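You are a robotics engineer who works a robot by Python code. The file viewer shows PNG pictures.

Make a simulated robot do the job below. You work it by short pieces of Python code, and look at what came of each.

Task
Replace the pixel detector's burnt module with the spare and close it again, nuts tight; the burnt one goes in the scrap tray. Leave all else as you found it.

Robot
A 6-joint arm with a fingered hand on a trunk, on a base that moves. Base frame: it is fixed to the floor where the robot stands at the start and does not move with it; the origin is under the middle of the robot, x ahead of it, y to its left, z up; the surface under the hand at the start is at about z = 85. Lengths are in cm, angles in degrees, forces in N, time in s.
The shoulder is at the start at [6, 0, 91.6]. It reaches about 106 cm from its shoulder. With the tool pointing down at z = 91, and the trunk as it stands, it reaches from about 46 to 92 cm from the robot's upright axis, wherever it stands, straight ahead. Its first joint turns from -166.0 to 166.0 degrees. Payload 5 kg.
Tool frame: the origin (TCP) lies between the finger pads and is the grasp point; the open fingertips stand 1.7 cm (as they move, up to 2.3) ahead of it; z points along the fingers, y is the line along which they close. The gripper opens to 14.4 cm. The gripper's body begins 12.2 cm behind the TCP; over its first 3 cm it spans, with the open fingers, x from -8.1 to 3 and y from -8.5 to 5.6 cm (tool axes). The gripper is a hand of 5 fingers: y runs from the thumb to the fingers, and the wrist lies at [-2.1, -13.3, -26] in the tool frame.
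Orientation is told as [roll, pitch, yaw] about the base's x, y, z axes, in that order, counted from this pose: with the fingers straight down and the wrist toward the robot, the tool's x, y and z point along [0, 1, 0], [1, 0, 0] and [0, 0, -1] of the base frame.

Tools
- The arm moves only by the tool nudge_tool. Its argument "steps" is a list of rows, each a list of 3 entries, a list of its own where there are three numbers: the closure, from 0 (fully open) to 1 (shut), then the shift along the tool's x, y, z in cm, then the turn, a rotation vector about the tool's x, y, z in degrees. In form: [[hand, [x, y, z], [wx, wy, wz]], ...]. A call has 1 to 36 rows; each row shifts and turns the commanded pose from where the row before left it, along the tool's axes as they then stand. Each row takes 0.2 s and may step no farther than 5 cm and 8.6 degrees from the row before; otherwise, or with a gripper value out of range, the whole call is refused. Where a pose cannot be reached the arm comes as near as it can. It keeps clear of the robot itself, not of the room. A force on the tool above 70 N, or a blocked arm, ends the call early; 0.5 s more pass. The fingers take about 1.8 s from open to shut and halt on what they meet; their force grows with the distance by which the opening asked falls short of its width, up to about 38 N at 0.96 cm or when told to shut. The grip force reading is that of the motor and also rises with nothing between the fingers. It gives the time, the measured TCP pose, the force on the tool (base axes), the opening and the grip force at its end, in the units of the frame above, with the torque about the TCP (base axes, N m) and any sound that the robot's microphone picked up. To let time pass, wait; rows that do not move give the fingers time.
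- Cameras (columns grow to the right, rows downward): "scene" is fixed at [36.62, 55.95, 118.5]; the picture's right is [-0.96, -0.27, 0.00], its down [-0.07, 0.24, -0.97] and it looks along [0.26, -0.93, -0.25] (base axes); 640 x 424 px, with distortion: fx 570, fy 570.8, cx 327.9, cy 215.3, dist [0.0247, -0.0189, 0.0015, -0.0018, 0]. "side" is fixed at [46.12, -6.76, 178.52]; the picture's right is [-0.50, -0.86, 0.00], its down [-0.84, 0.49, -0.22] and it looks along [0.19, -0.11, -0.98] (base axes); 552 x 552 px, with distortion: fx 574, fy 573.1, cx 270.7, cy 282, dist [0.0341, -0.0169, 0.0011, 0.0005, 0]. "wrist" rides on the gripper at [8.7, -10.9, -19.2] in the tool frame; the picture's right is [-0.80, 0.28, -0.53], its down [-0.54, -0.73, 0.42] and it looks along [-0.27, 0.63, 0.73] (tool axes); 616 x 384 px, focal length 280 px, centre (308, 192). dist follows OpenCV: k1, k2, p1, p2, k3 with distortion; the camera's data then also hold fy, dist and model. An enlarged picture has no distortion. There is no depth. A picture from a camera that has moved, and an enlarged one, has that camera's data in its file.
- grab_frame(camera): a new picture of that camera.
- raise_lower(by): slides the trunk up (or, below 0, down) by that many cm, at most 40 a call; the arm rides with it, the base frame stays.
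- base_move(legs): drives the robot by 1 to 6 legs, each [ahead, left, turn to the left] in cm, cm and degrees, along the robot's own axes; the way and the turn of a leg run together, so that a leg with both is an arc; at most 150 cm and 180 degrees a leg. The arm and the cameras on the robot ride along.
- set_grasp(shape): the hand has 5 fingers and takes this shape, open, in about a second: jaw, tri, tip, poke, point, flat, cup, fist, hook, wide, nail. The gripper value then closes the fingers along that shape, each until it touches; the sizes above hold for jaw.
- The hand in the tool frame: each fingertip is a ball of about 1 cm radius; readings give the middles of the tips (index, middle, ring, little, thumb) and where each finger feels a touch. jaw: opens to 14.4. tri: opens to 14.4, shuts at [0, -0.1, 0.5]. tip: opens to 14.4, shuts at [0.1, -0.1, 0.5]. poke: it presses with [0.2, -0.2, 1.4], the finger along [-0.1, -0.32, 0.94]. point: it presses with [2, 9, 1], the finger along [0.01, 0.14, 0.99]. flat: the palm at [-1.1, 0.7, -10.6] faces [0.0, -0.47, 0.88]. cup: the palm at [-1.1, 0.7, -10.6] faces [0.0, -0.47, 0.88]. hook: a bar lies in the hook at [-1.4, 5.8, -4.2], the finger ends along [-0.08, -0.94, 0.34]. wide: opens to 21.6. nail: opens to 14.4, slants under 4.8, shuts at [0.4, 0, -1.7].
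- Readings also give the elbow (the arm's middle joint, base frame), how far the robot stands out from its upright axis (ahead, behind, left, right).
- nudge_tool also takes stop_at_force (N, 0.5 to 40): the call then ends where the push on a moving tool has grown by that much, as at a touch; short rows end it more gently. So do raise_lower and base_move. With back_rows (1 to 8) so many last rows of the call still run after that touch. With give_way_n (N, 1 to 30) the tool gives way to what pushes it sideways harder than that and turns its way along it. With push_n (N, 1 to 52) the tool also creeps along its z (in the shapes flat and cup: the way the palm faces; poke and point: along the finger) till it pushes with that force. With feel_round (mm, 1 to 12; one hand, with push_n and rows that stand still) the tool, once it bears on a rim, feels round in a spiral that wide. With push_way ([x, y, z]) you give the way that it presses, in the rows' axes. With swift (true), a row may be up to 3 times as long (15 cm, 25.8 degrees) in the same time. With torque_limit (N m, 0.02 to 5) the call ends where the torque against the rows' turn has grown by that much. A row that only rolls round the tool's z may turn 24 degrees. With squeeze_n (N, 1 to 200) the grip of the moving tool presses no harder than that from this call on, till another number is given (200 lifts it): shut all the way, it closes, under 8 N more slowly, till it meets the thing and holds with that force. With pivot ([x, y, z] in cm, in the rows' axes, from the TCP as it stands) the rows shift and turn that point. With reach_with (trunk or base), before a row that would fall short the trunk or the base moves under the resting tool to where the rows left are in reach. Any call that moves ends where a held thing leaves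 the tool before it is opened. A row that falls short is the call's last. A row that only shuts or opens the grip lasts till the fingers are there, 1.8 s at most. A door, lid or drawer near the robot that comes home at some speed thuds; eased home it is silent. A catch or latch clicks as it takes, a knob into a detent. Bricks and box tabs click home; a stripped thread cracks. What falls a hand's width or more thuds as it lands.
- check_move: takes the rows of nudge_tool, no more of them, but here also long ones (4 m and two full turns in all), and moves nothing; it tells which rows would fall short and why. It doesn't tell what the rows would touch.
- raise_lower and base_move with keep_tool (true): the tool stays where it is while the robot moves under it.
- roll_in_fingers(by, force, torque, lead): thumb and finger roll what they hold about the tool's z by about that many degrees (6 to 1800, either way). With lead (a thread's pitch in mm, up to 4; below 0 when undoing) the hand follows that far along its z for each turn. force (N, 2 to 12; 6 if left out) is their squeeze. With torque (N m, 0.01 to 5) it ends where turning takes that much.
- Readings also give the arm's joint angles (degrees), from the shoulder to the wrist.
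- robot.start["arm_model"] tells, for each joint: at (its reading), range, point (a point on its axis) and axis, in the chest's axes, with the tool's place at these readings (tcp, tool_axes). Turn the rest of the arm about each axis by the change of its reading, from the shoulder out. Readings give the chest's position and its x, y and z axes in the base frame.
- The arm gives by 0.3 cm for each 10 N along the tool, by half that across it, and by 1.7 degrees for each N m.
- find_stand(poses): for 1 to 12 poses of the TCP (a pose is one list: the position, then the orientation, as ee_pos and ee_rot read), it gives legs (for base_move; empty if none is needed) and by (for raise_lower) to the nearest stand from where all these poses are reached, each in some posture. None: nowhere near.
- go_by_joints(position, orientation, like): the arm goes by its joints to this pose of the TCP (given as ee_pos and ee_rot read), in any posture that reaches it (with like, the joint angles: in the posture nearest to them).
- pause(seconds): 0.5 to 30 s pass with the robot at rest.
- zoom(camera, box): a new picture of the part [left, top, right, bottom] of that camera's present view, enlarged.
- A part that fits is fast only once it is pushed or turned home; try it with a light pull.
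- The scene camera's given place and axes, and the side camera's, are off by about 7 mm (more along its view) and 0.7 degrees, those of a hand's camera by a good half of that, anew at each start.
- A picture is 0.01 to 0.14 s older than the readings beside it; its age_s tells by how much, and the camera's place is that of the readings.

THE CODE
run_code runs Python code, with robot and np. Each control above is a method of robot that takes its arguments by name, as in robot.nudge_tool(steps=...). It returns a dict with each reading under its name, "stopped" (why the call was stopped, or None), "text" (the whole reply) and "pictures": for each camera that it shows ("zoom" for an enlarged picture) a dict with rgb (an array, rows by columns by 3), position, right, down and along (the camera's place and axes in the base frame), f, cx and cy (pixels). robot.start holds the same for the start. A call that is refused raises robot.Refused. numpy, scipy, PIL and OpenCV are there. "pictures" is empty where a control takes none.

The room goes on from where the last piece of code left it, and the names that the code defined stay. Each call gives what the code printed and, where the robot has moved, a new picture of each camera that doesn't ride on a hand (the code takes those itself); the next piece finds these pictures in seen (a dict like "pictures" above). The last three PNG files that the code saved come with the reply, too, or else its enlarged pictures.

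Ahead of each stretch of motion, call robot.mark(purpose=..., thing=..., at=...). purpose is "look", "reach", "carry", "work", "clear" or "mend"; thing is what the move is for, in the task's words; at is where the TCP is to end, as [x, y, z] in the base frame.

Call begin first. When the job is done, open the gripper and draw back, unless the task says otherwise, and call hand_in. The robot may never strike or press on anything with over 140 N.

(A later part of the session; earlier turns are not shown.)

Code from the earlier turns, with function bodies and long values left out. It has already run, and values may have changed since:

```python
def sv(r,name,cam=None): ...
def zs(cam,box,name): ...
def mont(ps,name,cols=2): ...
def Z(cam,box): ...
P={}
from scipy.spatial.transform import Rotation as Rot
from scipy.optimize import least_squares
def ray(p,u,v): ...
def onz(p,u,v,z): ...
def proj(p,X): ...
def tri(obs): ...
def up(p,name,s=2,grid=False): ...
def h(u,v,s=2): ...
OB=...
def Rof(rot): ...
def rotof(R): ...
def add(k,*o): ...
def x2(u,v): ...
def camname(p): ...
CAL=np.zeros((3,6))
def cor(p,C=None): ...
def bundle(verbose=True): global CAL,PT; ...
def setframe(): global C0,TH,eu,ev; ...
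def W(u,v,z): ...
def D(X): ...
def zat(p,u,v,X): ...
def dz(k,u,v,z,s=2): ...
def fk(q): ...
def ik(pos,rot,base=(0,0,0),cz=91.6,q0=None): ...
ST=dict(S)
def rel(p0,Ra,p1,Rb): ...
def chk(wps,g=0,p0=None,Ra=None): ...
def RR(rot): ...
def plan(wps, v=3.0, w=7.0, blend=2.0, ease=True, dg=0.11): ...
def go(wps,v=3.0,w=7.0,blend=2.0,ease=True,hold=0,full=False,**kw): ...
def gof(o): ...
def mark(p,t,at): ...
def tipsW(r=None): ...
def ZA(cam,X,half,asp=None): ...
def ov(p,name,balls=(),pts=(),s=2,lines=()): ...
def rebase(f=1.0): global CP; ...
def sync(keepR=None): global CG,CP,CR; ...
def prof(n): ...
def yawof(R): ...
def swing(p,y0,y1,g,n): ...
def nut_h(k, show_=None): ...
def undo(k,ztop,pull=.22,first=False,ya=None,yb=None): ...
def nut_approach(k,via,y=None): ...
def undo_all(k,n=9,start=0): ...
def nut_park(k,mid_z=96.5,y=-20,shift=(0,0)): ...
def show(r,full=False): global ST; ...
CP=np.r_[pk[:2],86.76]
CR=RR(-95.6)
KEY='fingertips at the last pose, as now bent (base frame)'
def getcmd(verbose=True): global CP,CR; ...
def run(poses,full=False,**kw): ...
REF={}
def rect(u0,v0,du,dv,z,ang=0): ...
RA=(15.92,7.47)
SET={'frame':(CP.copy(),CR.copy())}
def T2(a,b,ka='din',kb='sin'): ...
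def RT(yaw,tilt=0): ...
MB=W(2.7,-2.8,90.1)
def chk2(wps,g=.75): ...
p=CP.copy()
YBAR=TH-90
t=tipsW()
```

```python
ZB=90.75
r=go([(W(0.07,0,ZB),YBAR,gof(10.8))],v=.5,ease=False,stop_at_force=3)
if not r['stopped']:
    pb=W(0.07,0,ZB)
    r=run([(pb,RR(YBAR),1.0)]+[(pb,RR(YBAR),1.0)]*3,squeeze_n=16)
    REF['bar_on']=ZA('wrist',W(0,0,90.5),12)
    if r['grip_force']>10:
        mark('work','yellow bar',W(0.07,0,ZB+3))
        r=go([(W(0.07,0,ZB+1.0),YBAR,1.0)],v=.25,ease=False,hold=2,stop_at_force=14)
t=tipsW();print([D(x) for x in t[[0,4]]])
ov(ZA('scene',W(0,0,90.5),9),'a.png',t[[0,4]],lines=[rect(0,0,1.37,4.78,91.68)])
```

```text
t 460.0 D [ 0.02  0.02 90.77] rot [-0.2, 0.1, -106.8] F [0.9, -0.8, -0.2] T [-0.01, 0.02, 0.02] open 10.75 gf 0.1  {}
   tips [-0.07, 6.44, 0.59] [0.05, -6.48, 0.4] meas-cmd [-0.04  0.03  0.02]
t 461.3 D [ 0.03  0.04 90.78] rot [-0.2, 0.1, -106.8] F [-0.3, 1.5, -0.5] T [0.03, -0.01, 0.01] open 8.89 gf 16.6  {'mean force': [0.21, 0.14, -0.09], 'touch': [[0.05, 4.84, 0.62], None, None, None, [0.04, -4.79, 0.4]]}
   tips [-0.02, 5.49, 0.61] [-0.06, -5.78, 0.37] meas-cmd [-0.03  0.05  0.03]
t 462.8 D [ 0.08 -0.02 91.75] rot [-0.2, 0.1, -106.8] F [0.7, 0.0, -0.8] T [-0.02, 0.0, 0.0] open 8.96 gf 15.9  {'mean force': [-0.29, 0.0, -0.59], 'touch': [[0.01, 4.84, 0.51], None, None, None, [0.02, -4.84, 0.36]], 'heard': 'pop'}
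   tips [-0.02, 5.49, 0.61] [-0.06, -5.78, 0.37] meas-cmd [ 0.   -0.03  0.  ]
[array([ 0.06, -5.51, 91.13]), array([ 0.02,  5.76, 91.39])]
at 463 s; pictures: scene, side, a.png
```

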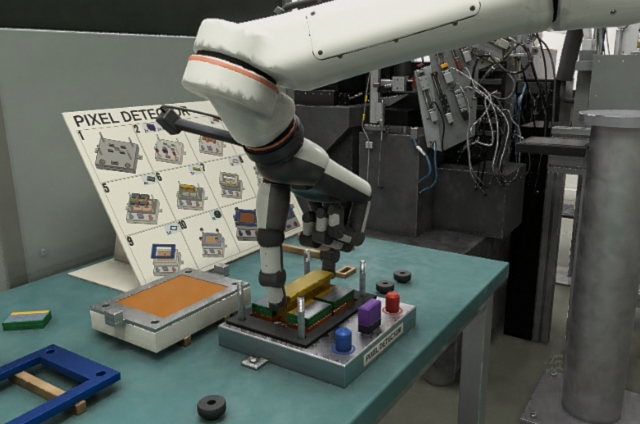

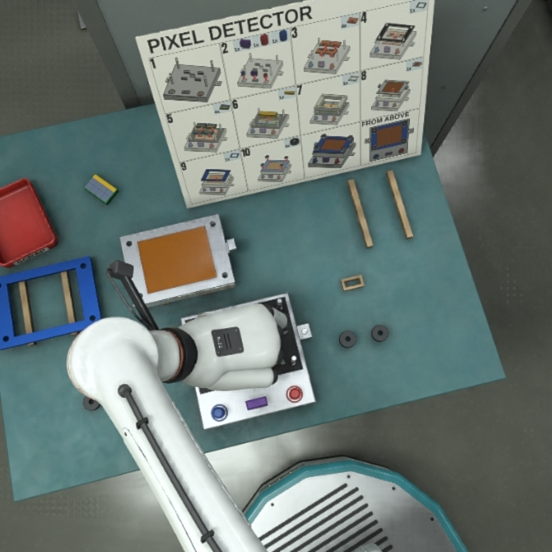

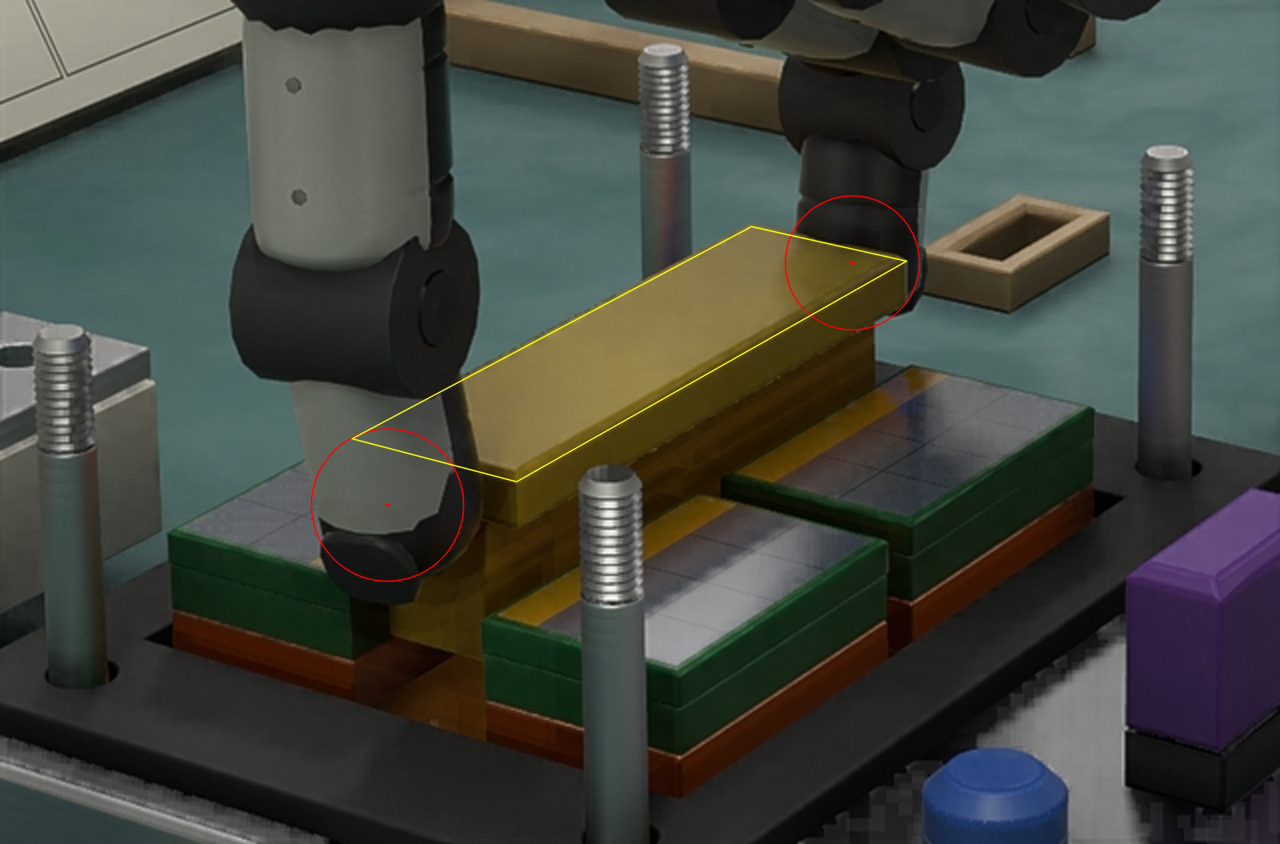

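```python
BARP=(12.5,-13.0)
mark('carry','yellow bar',W(*BARP,87.93))
go([(W(0.07,0,94.5),YBAR,1),(W(0.6,-.5,97.6),YBAR,1),(W(BARP[0]-1,BARP[1]+1,97.3),YBAR,1),(W(*BARP,93),YBAR,1),(W(*BARP,88.7),YBAR,1)],v=2.2,blend=2)
r=go([(W(*BARP,87.75),YBAR,1)],v=.3,ease=False,stop_at_force=2.5)
print(D(CP),rotof(CR))
ov(ZA('wrist',W(*BARP,87),12),'a.png',lines=[rect(*BARP,1.37,4.78,87.86)])
P['sin2']=ZA('scene',W(0,0,89.5),8.5);ov(P['sin2'],'b.png')
P['din2']=ZA('side',W(0,0,89.5),8);ov(P['din2'],'c.png')
```

```text
t 466.5 D [ 12.36 -12.95  88.68] rot [-0.3, 0.0, -106.8] F [0.2, 0.2, -0.2] T [-0.04, 0.02, 0.02] open 8.98 gf 16.4  {'touch': [[-0.03, 4.79, 0.56], None, None, None, [-0.06, -4.89, 0.48]]}
   tips [-0.02, 5.49, 0.61] [-0.06, -5.78, 0.37] meas-cmd [-0.11  0.09 -0.02]
   (commanded pose taken from the reading)
t 468.0 D [ 12.58 -13.05  87.87] rot [-0.3, 0.1, -106.8] F [-0.5, 0.4, 0.5] T [0.06, 0.02, 0.02] open 8.98 gf 16.2 STOP stopped in row 4: the force on the tool changed by as much as was aske {'touch': [[-0.09, 4.8, 0.58], None, None, None, [-0.04, -4.77, 0.38]]}
   tips [-0.02, 5.49, 0.61] [-0.06, -5.7, 0.36] meas-cmd [0. 0. 0.]
[ 12.46 -12.96  87.88] [  -0.18    0.01 -106.46]
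at 468 s; pictures: scene, side, a.png, b.png, c.png
```

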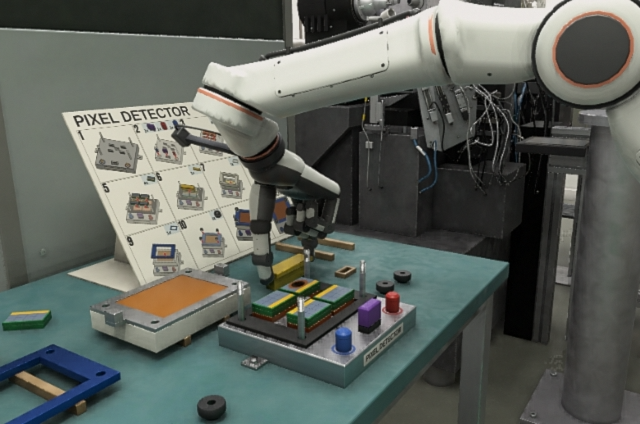

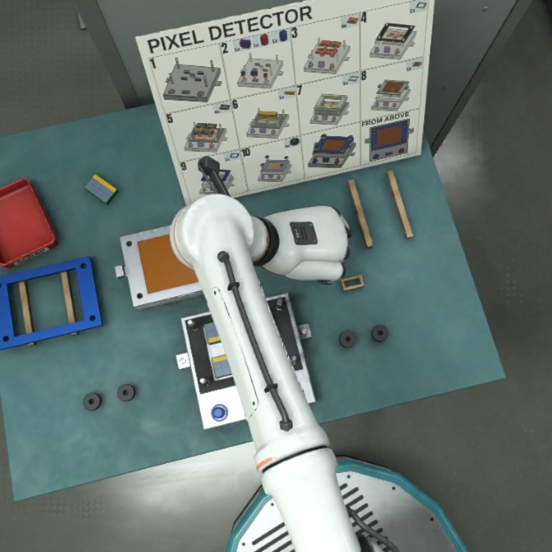

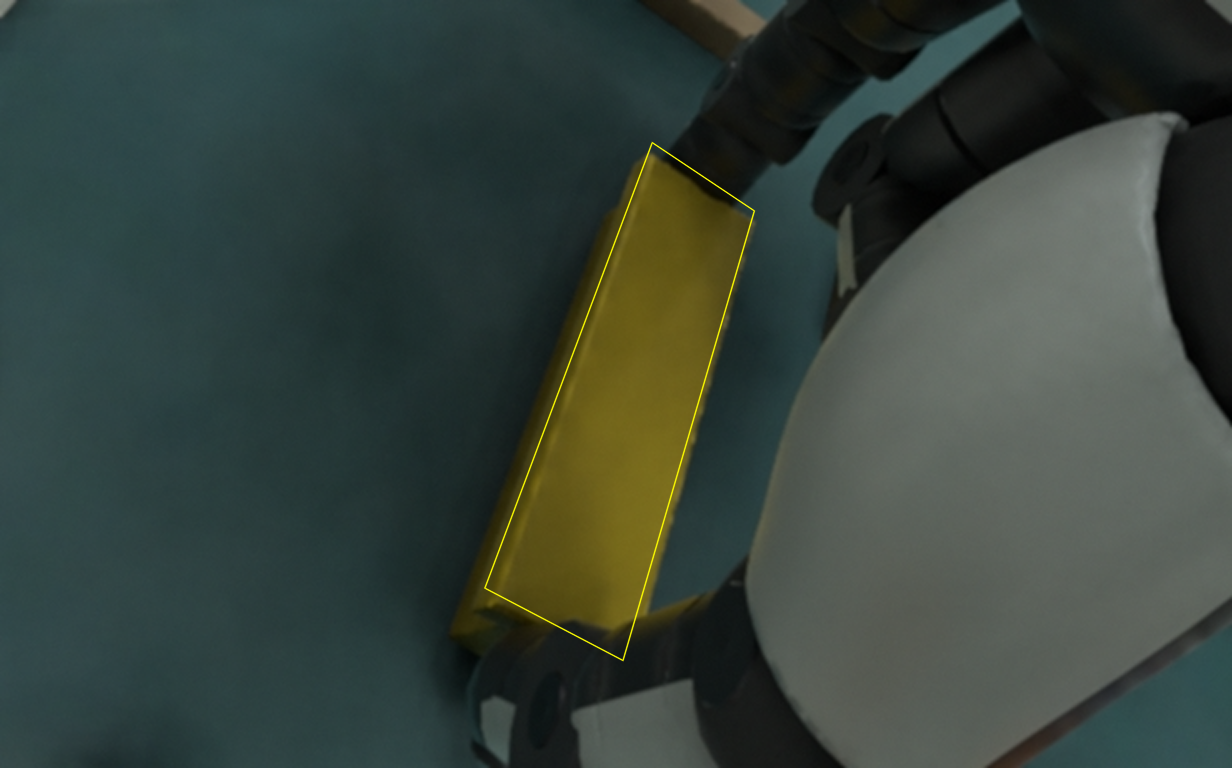

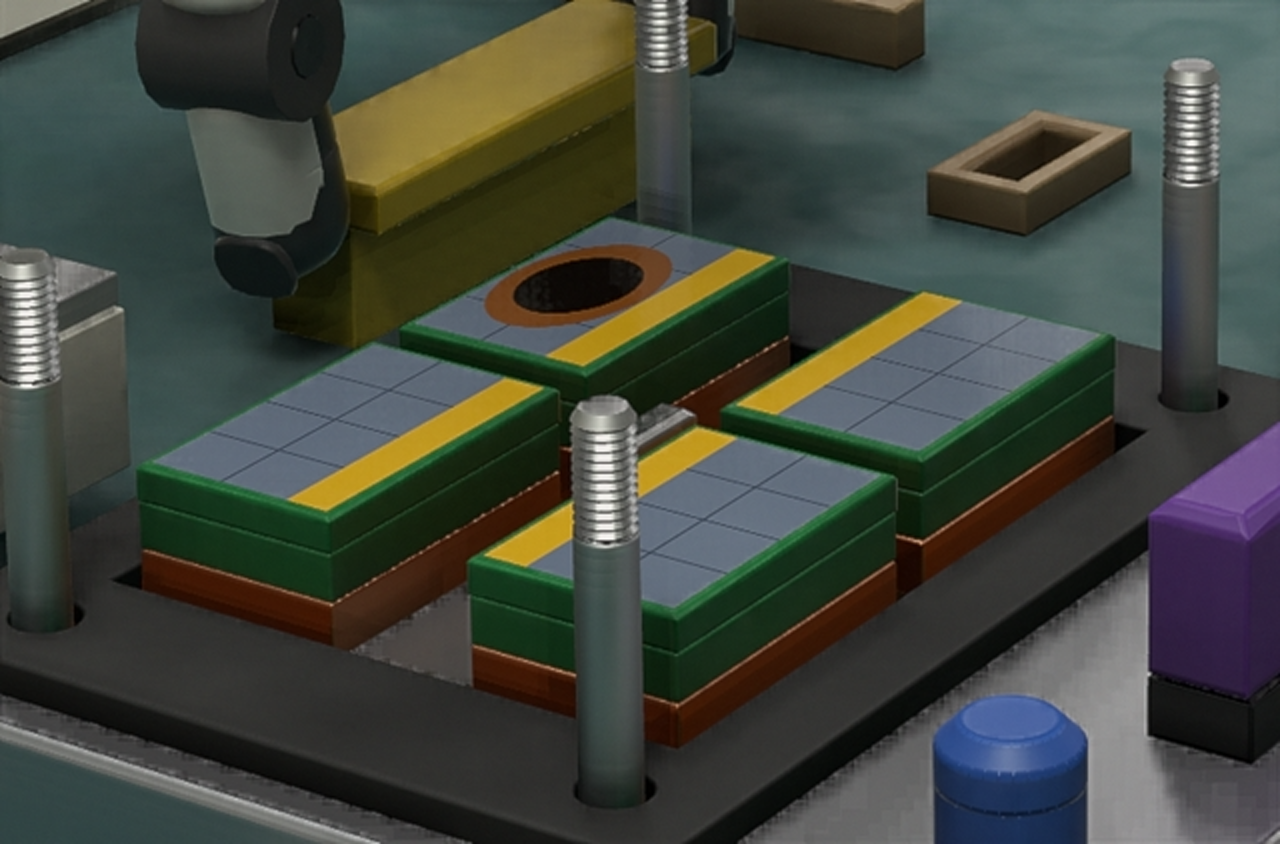

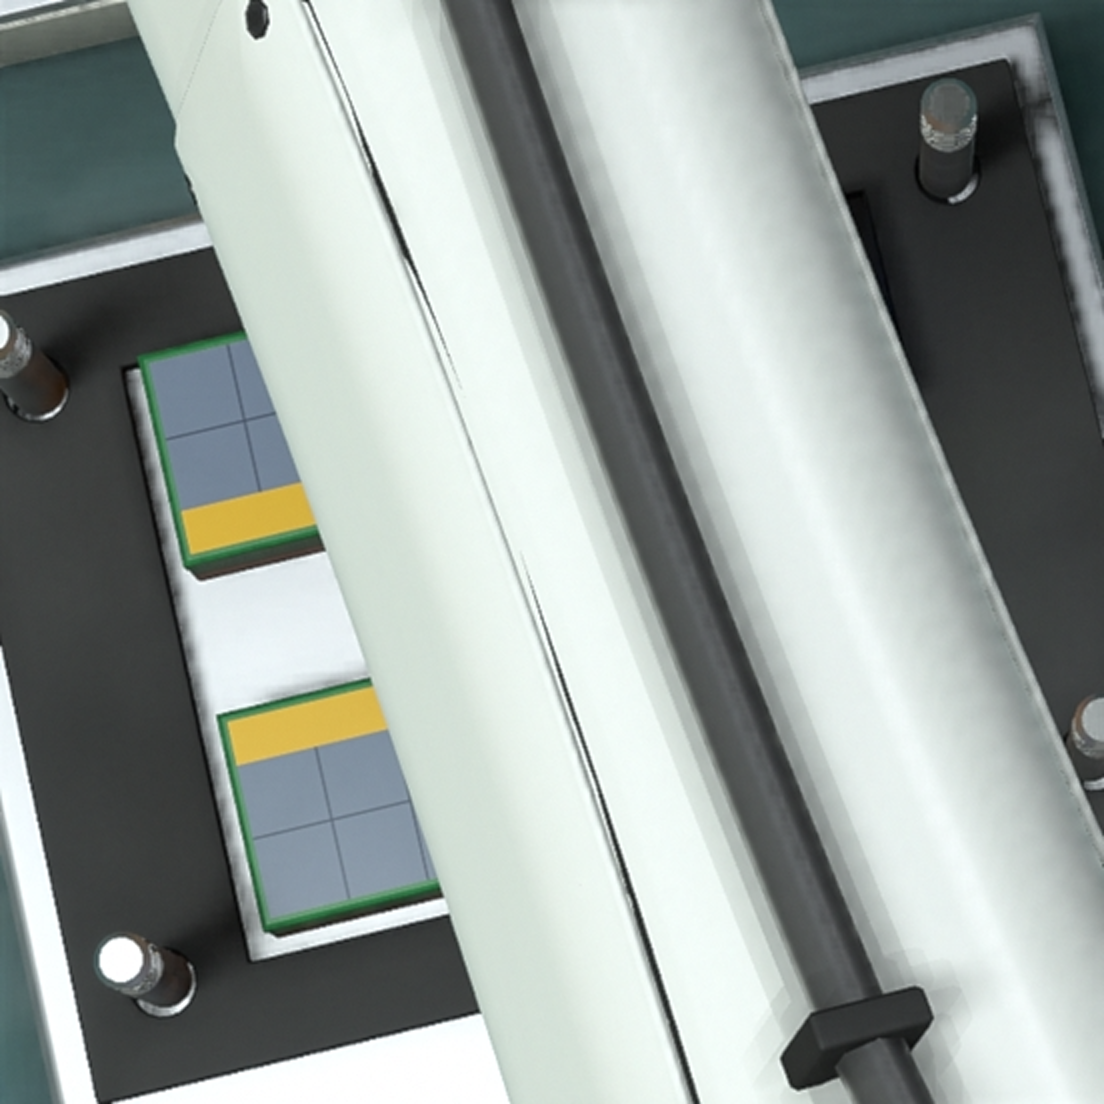

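```python
def getcmd(verbose=True):
    global CP,CR
    rng=np.random.default_rng(1); tp=np.array(ST['fingertips']); obs=[]
    ch=np.array(ST['chest position'])
    tg=[CP+rng.uniform(-.3,.3,3)+[0,0,.3] for _ in range(3)]
    tg+=[CP+np.array(d,float)+rng.uniform(-.5,.5,3) for d in [(0,18,3),(0,-18,3),(9,0,3),(-9,0,3),(0,0,14),(0,0,-14),(-6,14,-10),(-6,-14,-10),(6,-12,10),(6,12,10)]]
    for t in tg:
        d=CR.T@(t-CP); r=robot.check_move(steps=[[1,list(map(float,d)),[0,0,0]]])
        if 'every row is in reach' in r and KEY in r: obs.append((d,np.array(r[KEY])))
    def f(x):
        R=Rot.from_rotvec(x[3:]).as_matrix()@CR; return np.r_[np.concatenate([((CP+x[:3]+(d+tp)@R.T)-o).ravel() for d,o in obs]),x[3:]*10]
    s=least_squares(f,np.zeros(6)); CP=CP+s.x[:3]; CR=Rot.from_rotvec(s.x[3:]).as_matrix()@CR
    rms=np.sqrt(np.mean(s.fun**2))
    if verbose or len(obs)<7 or rms>.08: print('   cmd fix',s.x[:3],np.degrees(s.x[3:]),'n',len(obs),'rms %.3f'%rms)
getcmd();print(D(CP),rotof(CR)); SET['bar']=(CP.copy(),CR.copy())
stud={k:W(a*4.48,b*6.975,93.3) for k,(a,b) in dict(FL=(-1,1),FR=(-1,-1),BL=(1,1),BR=(1,-1)).items()}
WO=[('w1',589,399,PT['nFR']),('w1',707,73,PT['nBR']),('w1',378,651,PT['red']),('w2',743,371,PT['nFR']),('w2',833,90,PT['nBR']),('w2',153,20,PT['nFL']),('w2',559,591,PT['red']),('w2',17,318,PT['blue']),
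('w6',615,395,PT['nBR']),('w7',617,400,PT['nFL']),('w7',256,83,PT['nBL']),('w7',126,106,PT['fBL']),('w8',616,390,PT['nBL']),('w8',335,258,W(9.74,4.48,86.25)),('w8',141,484,PT['A1fl']),('w8',175,449,PT['A1fr']),
('w9',356,441,stud['FL']),('w9',505,192,stud['BL']),('w9',479,156,PT['fBL']),('w9',269,481,PT['fFL']),('w9',82,711,PT['bFL']),('w9',256,678,PT['blue']),('w11',358,593,stud['BL']),('w11',622,27,stud['BR'])]
WO+=[(c,u,v,PT[k]) for k in PT for c,u,v in OB[k] if c in('wdet','wT')]
pics=sorted(set(o[0] for o in WO)); CAL0=CAL.copy()
def f(x,show_=False):
    C=CAL0.copy();C[2]=x[:6];r=[];dn=x[9:].reshape(-1,6)
    for c,u,v,X in WO:
        q=cor(P[c],C);n=dn[pics.index('wdet' if c=='wT' else c)];Y=q['position']+Rot.from_rotvec(np.radians(n[3:])).apply(X+x[6:9]+n[:3]-q['position'])
        e=(proj(q,Y)-h(u,v))*np.linalg.norm(X-q['position'])/q['f'];r+=list(e/.05)
    return np.r_[r,x[:6]/[.3,.3,.4,.3,.3,.3],x[6:9]/[.15,.15,.04],(dn/[.06,.06,.06,.1,.1,.1]).ravel()]
s=least_squares(f,np.r_[CAL[2],np.zeros(3+6*len(pics))]);print('wrist',CAL[2],'->',s.x[:6],'world shift',s.x[6:9],'rms',np.sqrt(np.mean(s.fun[:2*len(WO)]**2))*.05)
CAL[2]=s.x[:6]; WSH=s.x[6:9].copy()
SPC=np.mean([PT['sp%d'%i] for i in (1,2,3,4)],0); a=(PT['sp1']+PT['sp2']-PT['sp3']-PT['sp4'])[:2]; b=(PT['sp1']+PT['sp4']-PT['sp2']-PT['sp3'])[:2]
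print('spare',SPC,np.degrees(np.arctan2(a[1],a[0])),np.degrees(np.arctan2(b[1],b[0]))-90,np.linalg.norm(a)/2,np.linalg.norm(b)/2)
o=np.array([15,2,15.])
wps=[(W(12,-12,100)-o*[1,1,0],YBAR),(W(12,-12,100)-o,YBAR),(W(6,-5,99)-o,-160),(MB+[0,0,5]-o,TH-180),(MB-o,TH-180),(MB+[0,0,8]-o,TH-180),(W(16,12,100)-o,-120),([95.5,15,95]-o,-35),([95.5,15,87]-o,-35),([95.5,15,93]-o,-35),([94.3,0,93]-o,-65),([94.3,0,86.5]-o,-65),([94.3,0,96]-o,-65),(W(16,8,99)-o,-125),(MB+[0,0,7]-o,TH-180)]
print(chk2(wps))
q=np.array([0,20,100,-60,100,90.])
for p,y in wps[1:]: q,e=ik(np.array(p)+o,RR(y),(15,2,0),106.6,q);print(np.round(q),e)
```

```text
cmd fix [-0.01  0.01 -0.01] [ 0.16  0.06 -0.09] n 12 rms 0.039
[ 12.44 -12.96  87.87] [  -0.28    0.15 -106.55]
wrist [-0.04  0.09  0.39 -0.08 -0.37  0.39] -> [-0.09 -0.11  0.34 -0.1  -0.32  0.41] world shift [0.11 0.05 0.  ] rms 0.038571953278890916
spare [94.28 -0.13 86.23] -65.51047055513946 -66.26635782979169 3.182767841357604 4.970880499011331
every row is in reach
[ 14.  10. 107. -64.  84.  85.] 0.0
[ 10.  19.  96. -59. 121. 111.] 0.0
[ 16.  22.  98. -41. 120. 139.] 0.0
[ 16.  26. 100. -36. 112. 144.] 0.0
[ 16.  20.  96. -44. 126. 136.] 0.0
[ -9.  31.  78. -68. 119.  92.] 0.0
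[-17.  39.  71. -53.  60.  55.] 0.0
[-17.  44.  75. -56.  52.  65.] 0.0
[-17.  40.  73. -54.  58.  57.] 0.0
[ -8.  42.  69. -61.  74.  69.] 0.0
[ -8.  46.  72. -61.  68.  76.] 0.0
[ -8.  41.  67. -61.  78.  66.] 0.0
[ -5.  30.  80. -67. 117.  94.] 0.0
[ 16.  21.  96. -43. 124. 137.] 0.0
at 468 s; pictures: scene, side
```

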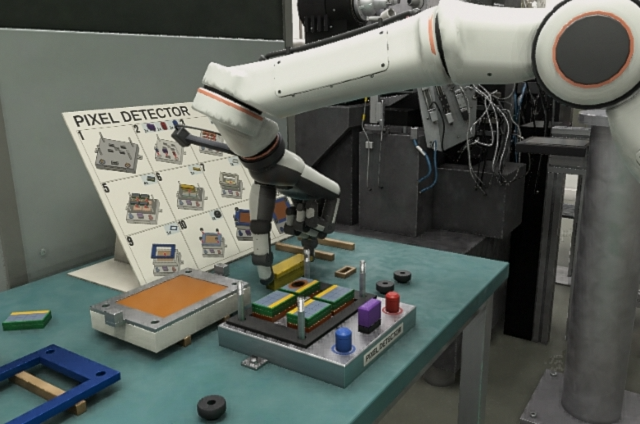

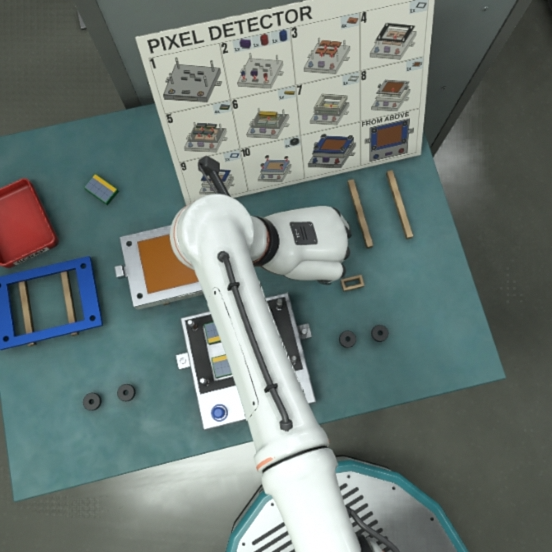

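```python
SH=np.r_[WSH[:2]*.8,0]; _cor=cor
def cor(p,C=None):
    q=_cor(p,C)
    if camname(p)<2: q['position']=q['position']+SH
    return q
C0=C0+SH[:2]; PT={k:v+SH for k,v in PT.items()}; SPC=SPC+SH
stud={k:W(a*4.48,b*6.975,93.3) for k,(a,b) in dict(FL=(-1,1),FR=(-1,-1),BL=(1,1),BR=(1,-1)).items()}
mark('clear','yellow bar',CP+[0,0,15])
run([(CP,CR,gof(11.2))])
ov(ZA('scene',W(*BARP,87),7),'a.png',s=1)
r=robot.raise_lower(by=15);CP=CP+[0,0,15];show(r);getcmd()
mark('reach','burnt module',W(2.7,-2.8,90.2))
r=robot.base_move(legs=[[15,2,0]],keep_tool=True);show(r,True);getcmd()
```

```text
t 469.5 D [ 12.5  -13.14  87.85] rot [-0.3, 0.0, -106.8] F [0.1, -0.5, 0.2] T [0.04, -0.01, 0.03] open 11.27 gf 0.0  {'mean force': [0.1, -0.21, 0.56]}
   tips [0.04, 6.52, 0.56] [0.04, -6.8, 0.5] meas-cmd [ 0.1  -0.15 -0.02]
t 471.9 D [ 12.44 -13.1  102.84] rot [-0.3, 0.2, -106.8] F [-0.2, 0.4, 0.7] T [-0.01, -0.04, 0.01] open 11.27 gf 0.1  {}
   tips [0.05, 6.63, 0.56] [0.04, -6.8, 0.5] meas-cmd [ 0.01 -0.09 -0.04]
   cmd fix [-0.02 -0.02  0.06] [0.06 0.03 0.  ] n 12 rms 0.054
clock: 475.5
ee_pos: [66.12, -24.17, 102.79]
ee_rot: [-0.1, 0.1, -106.8]
force: [-0.6, -0.3, 0.6]
torque: [-0.01, -0.04, 0.05]
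opening: 11.27
grip_force: 0.1
shape: tip
fingertips: [[0.05, 6.63, 0.56], [-1.22, -0.52, -6.64], [-3.55, -1.0, -7.71], [-5.22, -1.26, -8.83], [0.04, -6.8, 0.5]]
joint angles: [15.0, 8.9, 0.0, 103.3, -64.4, 87.6, 79.3]
elbow: [29.84, -0.42, 140.97]
trunk travel left (down, up): [-47.4, 11.6]
robot x, y, heading: [14.73, 2.07, -0.2]
stands out: [65.3, 31.9, 31.9, 34.3]
chest position: [14.82, 1.94, 106.47]
chest axes: [[1.0, -0.0028, -0.0007], [0.0028, 1.0, 0.0001], [0.0007, -0.0001, 1.0]]
   tips [0.05, 6.63, 0.56] [0.04, -6.8, 0.5] meas-cmd [-0.27 -0.24 -0.15]
   cmd fix [-0.27 -0.17 -0.06] [-0.09 -0.07 -0.34] n 13 rms 0.050
at 476 s; pictures: scene, side, a.png
```

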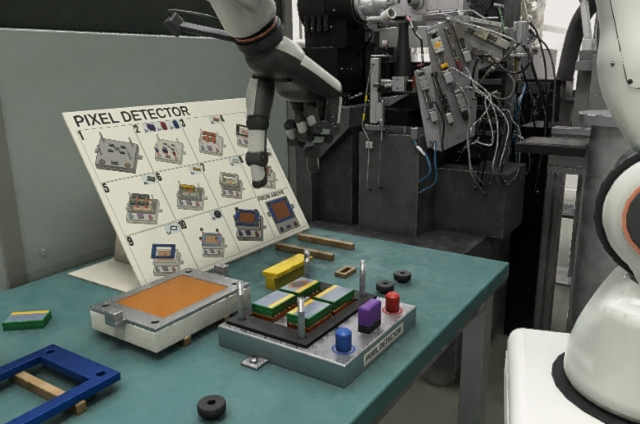

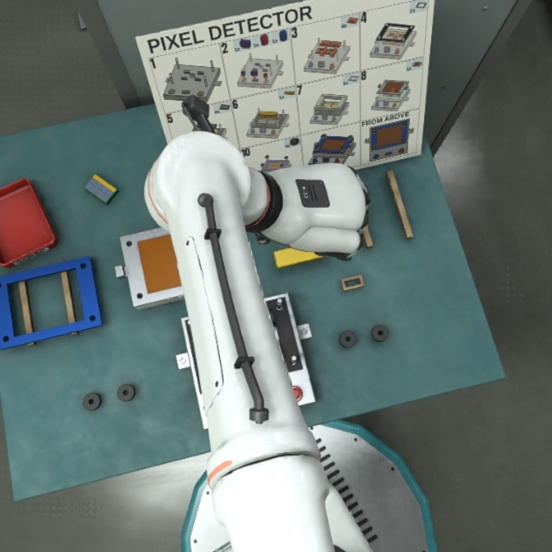

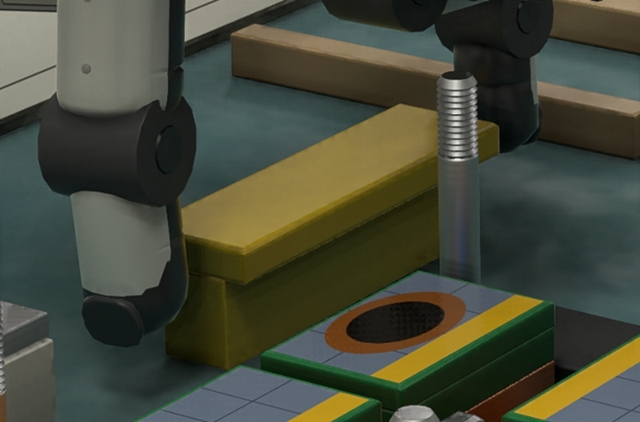

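```python
YM=TH-180; RM=RT(YM,-2)
go([(W(5,-4.5,99),RT(YM+22,-1.5),gof(4.4)),(W(2.92,-2.8,96),RM,gof(3.6)),(W(2.92,-2.8,92.0),RM,gof(3.6))],v=2.4,w=7.5,hold=2)
t=tipsW();print([D(x) for x in t[[0,4]]])
MODS=[rect(a*2.70,b*2.80,1.58,2.485,89.82) for a in (1,-1) for b in (1,-1)]
P['s12']=ZA('scene',W(2.7,-2.8,91),6);P['w12']=ZA('wrist',W(2,-2.8,90),9)
ov(P['s12'],'a.png',t[[0,4]],lines=MODS);ov(P['w12'],'b.png',t[[0,4]],stud.values(),lines=MODS)
```

```text
t 479.3 D [ 2.93 -2.81 92.01] rot [0.1, -2.0, 163.5] F [-0.4, -0.8, 0.0] T [-0.01, -0.03, 0.01] open 3.35 gf 0.0  {'mean force': [0.0, -0.22, -0.27]}
   tips [0.03, 2.81, 0.62] [-0.01, -2.95, 0.53] meas-cmd [ 0.   -0.02  0.01]
[array([ 0.1 , -2.86, 91.49]), array([ 5.85, -2.79, 91.38])]
at 479 s; pictures: scene, side, a.png, b.png
```

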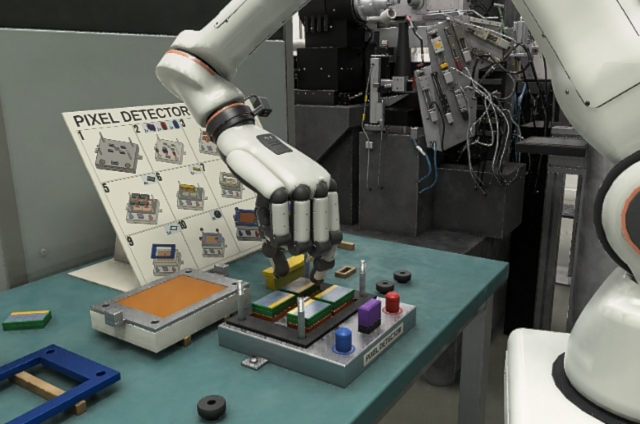

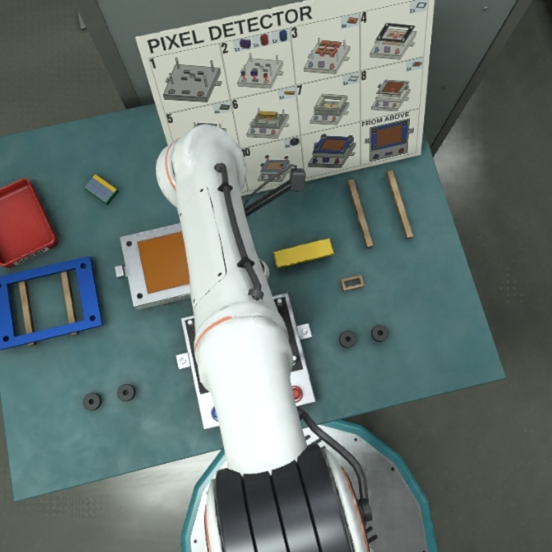

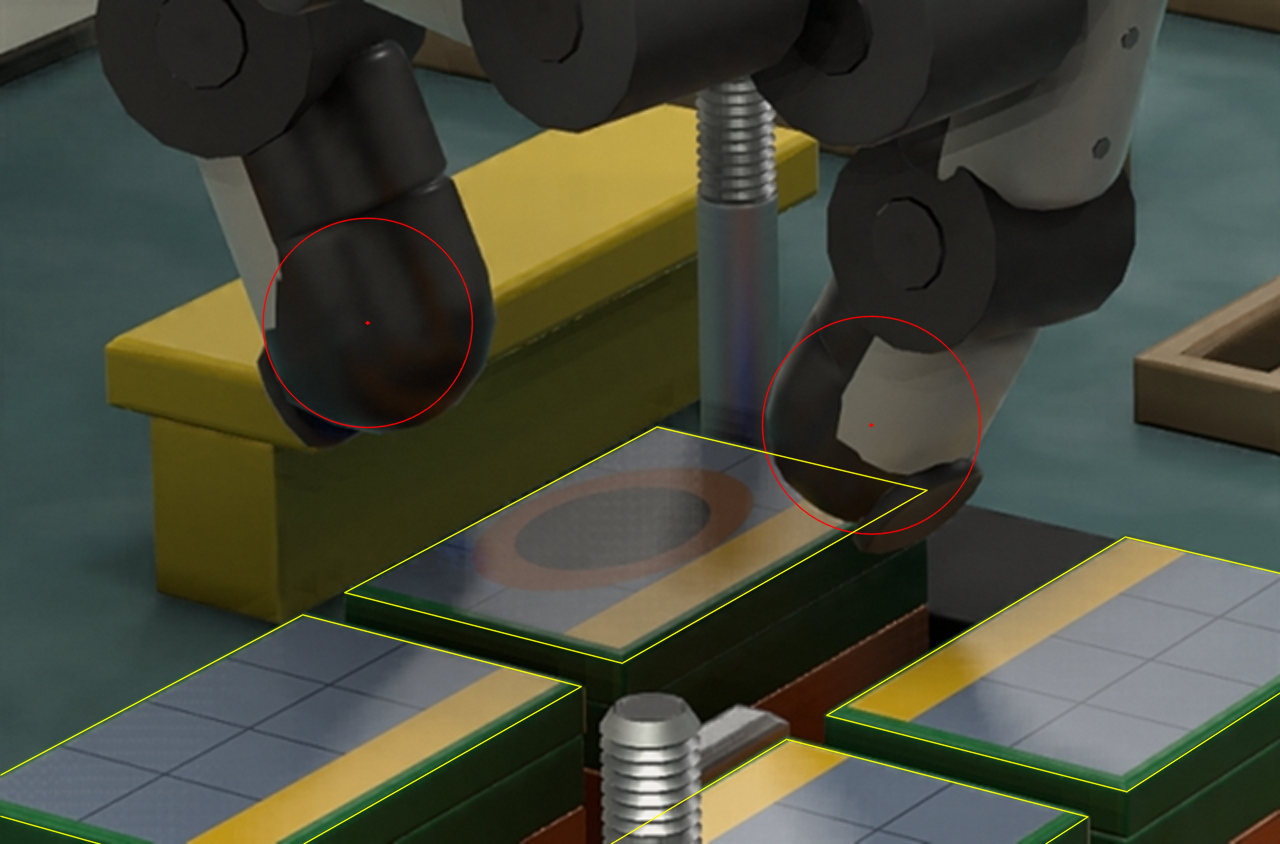

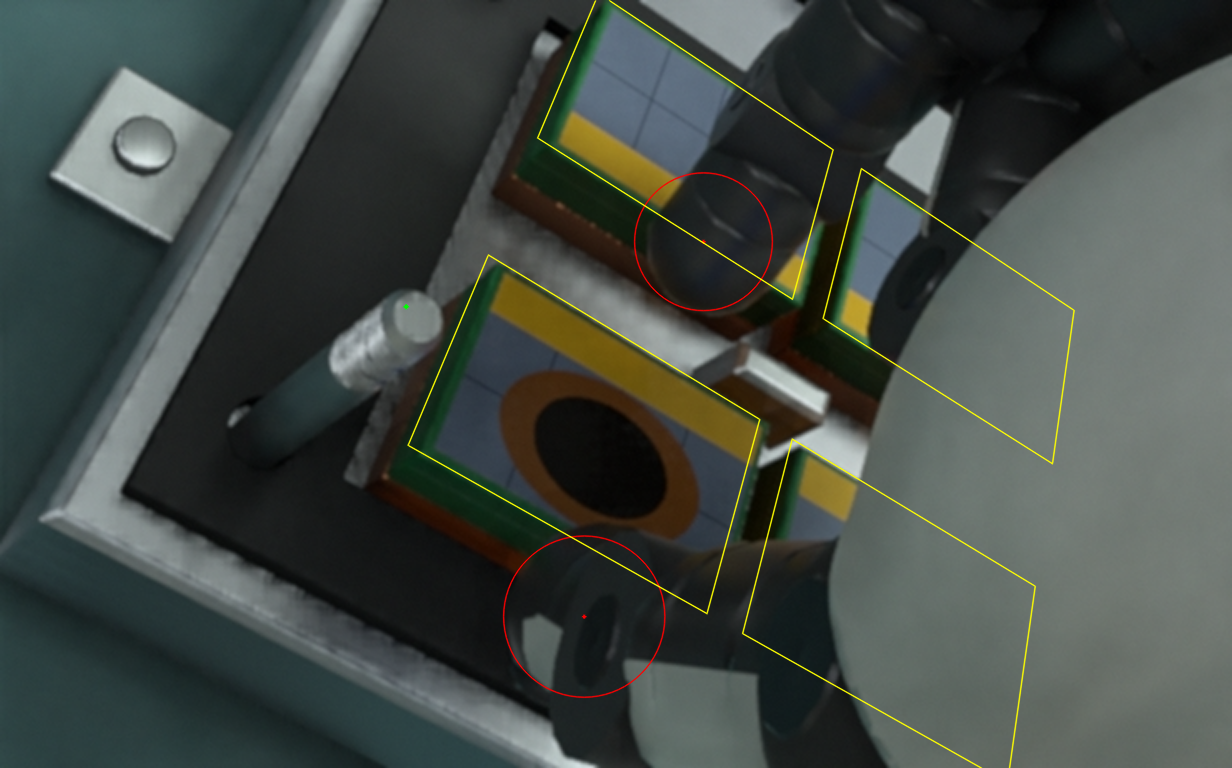

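```python
RM=RT(YM,-1); VM=-2.68; ZM=90.22
r=go([(W(2.95,VM,91.5),RM,gof(3.6)),(W(2.95,VM,ZM),RM,gof(3.6))],v=.3,ease=False,blend=.2,hold=2,stop_at_force=3)
t=tipsW();print([D(x) for x in t[[0,4]]])
P['s13']=ZA('scene',W(2.7,-2.8,90),6);P['w13']=ZA('wrist',W(2,-2.8,90),9)
ov(P['s13'],'a.png',t[[0,4]]);ov(P['w13'],'b.png',t[[0,4]],stud.values(),lines=MODS[:2])
```

```text
t 481.1 D [ 2.94 -2.62 90.09] rot [0.2, -1.2, 163.1] F [0.2, 0.7, -0.5] T [0.02, -0.01, 0.04] open 3.43 gf 0.0  {'mean force': [0.17, 0.28, -0.11]}
   tips [0.03, 2.81, 0.62] [0.05, -3.04, 0.54] meas-cmd [ 0.01  0.06 -0.13]
[array([ 0.12, -2.65, 89.53]), array([ 5.97, -2.68, 89.49])]
at 481 s; pictures: scene, side, a.png, b.png
```

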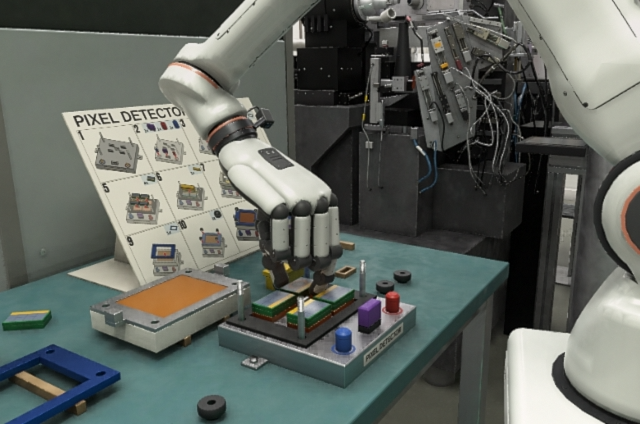

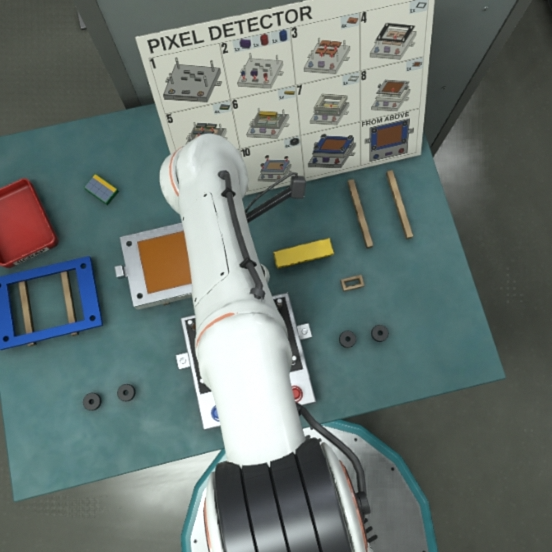

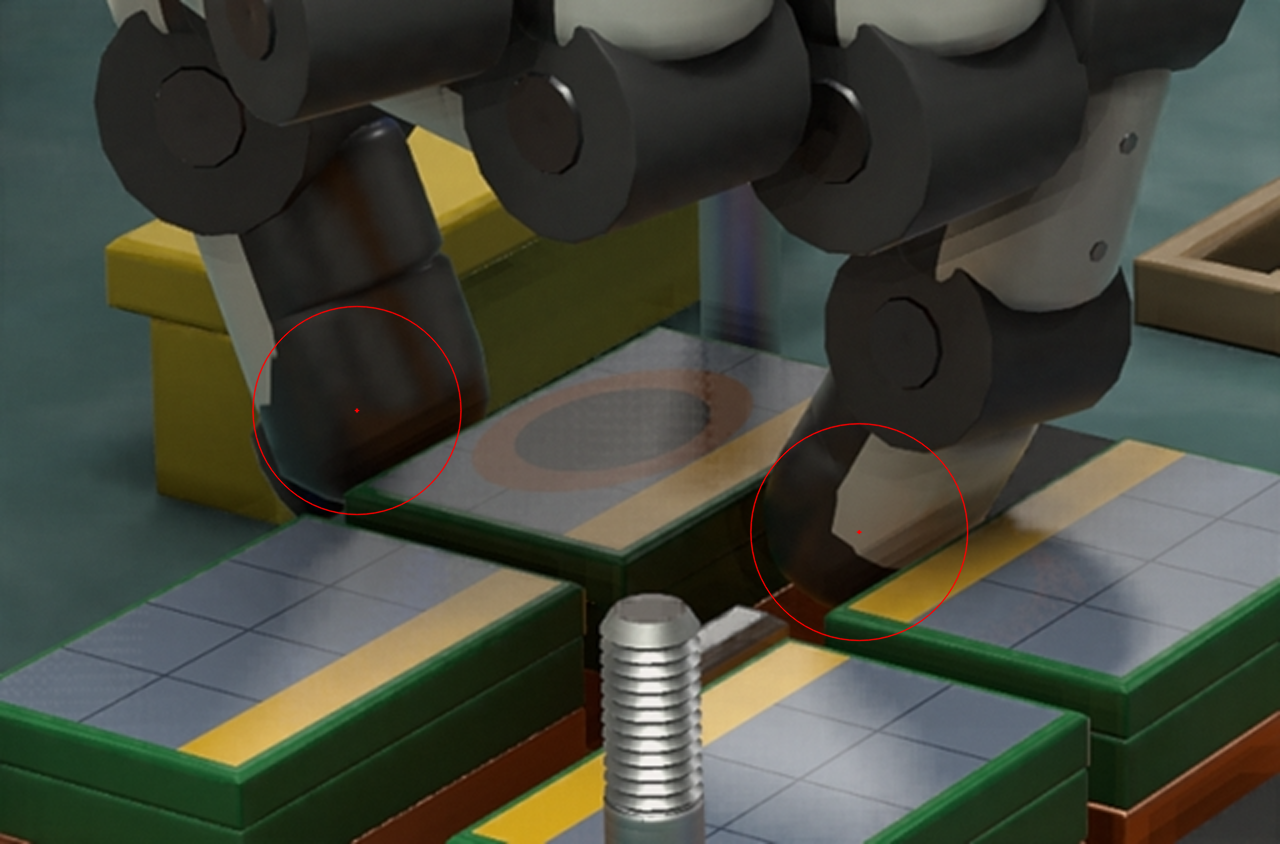

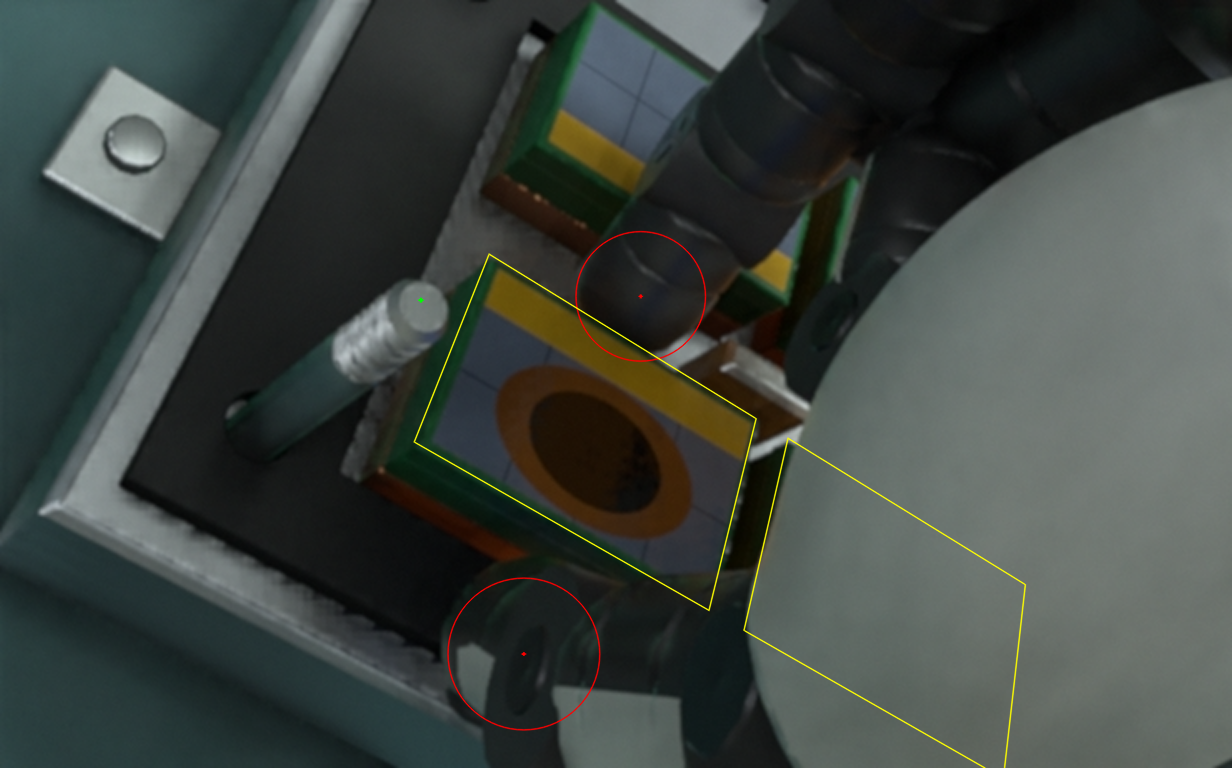

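```python
pm=W(2.79,VM,ZM)
r=run([(pm,RM,gof(3.1)),(pm,RM,1.0)]+[(pm,RM,1.0)]*3,squeeze_n=16)
REF['mod_on']=ZA('wrist',W(2.7,-2.8,89.8),7);REF['mod_on_s']=ZA('scene',W(2.7,-2.8,90),5);REF['mod_on_st']=dict(ST)
if r['grip_force']>11:
    mark('work','burnt module',W(2.79,VM,ZM+2))
    r=go([(W(2.79,VM,ZM+1.8),RM,1.0)],v=.25,ease=False,hold=2,stop_at_force=14)
t=tipsW();print([D(x) for x in t[[0,4]]])
REF['mod_up']=ZA('wrist',W(2.7,-2.8,91.6),7);REF['mod_up_s']=ZA('scene',W(2.7,-2.8,90),5);REF['mod_up_st']=dict(ST)
ov(REF['mod_up_s'],'a.png',lines=[rect(2.7,-2.8,1.58,2.485,91.62)]);mont([REF['mod_on'],REF['mod_up']],'b.png')
```

```text
t 483.0 D [ 2.85 -2.72 90.22] rot [0.2, -1.1, 163.1] F [0.5, 0.4, 0.3] T [0.0, -0.01, 0.01] open 2.96 gf 16.2  {'mean force': [0.64, -0.07, -0.01], 'touch': [[-0.01, 1.7, 0.5], None, None, None, [-0.05, -1.51, 0.41]]}
   tips [0.09, 2.39, 0.42] [0.03, -2.33, 0.47] meas-cmd [ 0.04 -0.06  0.  ]
t 485.3 D [ 2.72 -2.75 91.98] rot [0.1, -1.1, 163.1] F [0.2, 0.0, -0.6] T [0.02, -0.03, 0.02] open 2.96 gf 15.9  {'mean force': [0.23, -0.02, 0.08], 'touch': [[0.05, 1.78, 0.51], None, None, None, [-0.04, -1.56, 0.47]]}
   tips [0.0, 2.37, 0.5] [0.03, -2.33, 0.47] meas-cmd [-0.09 -0.05 -0.04]
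[array([ 0.34, -2.75, 91.53]), array([ 5.04, -2.79, 91.47])]
at 485 s; pictures: scene, side, a.png, b.png
```

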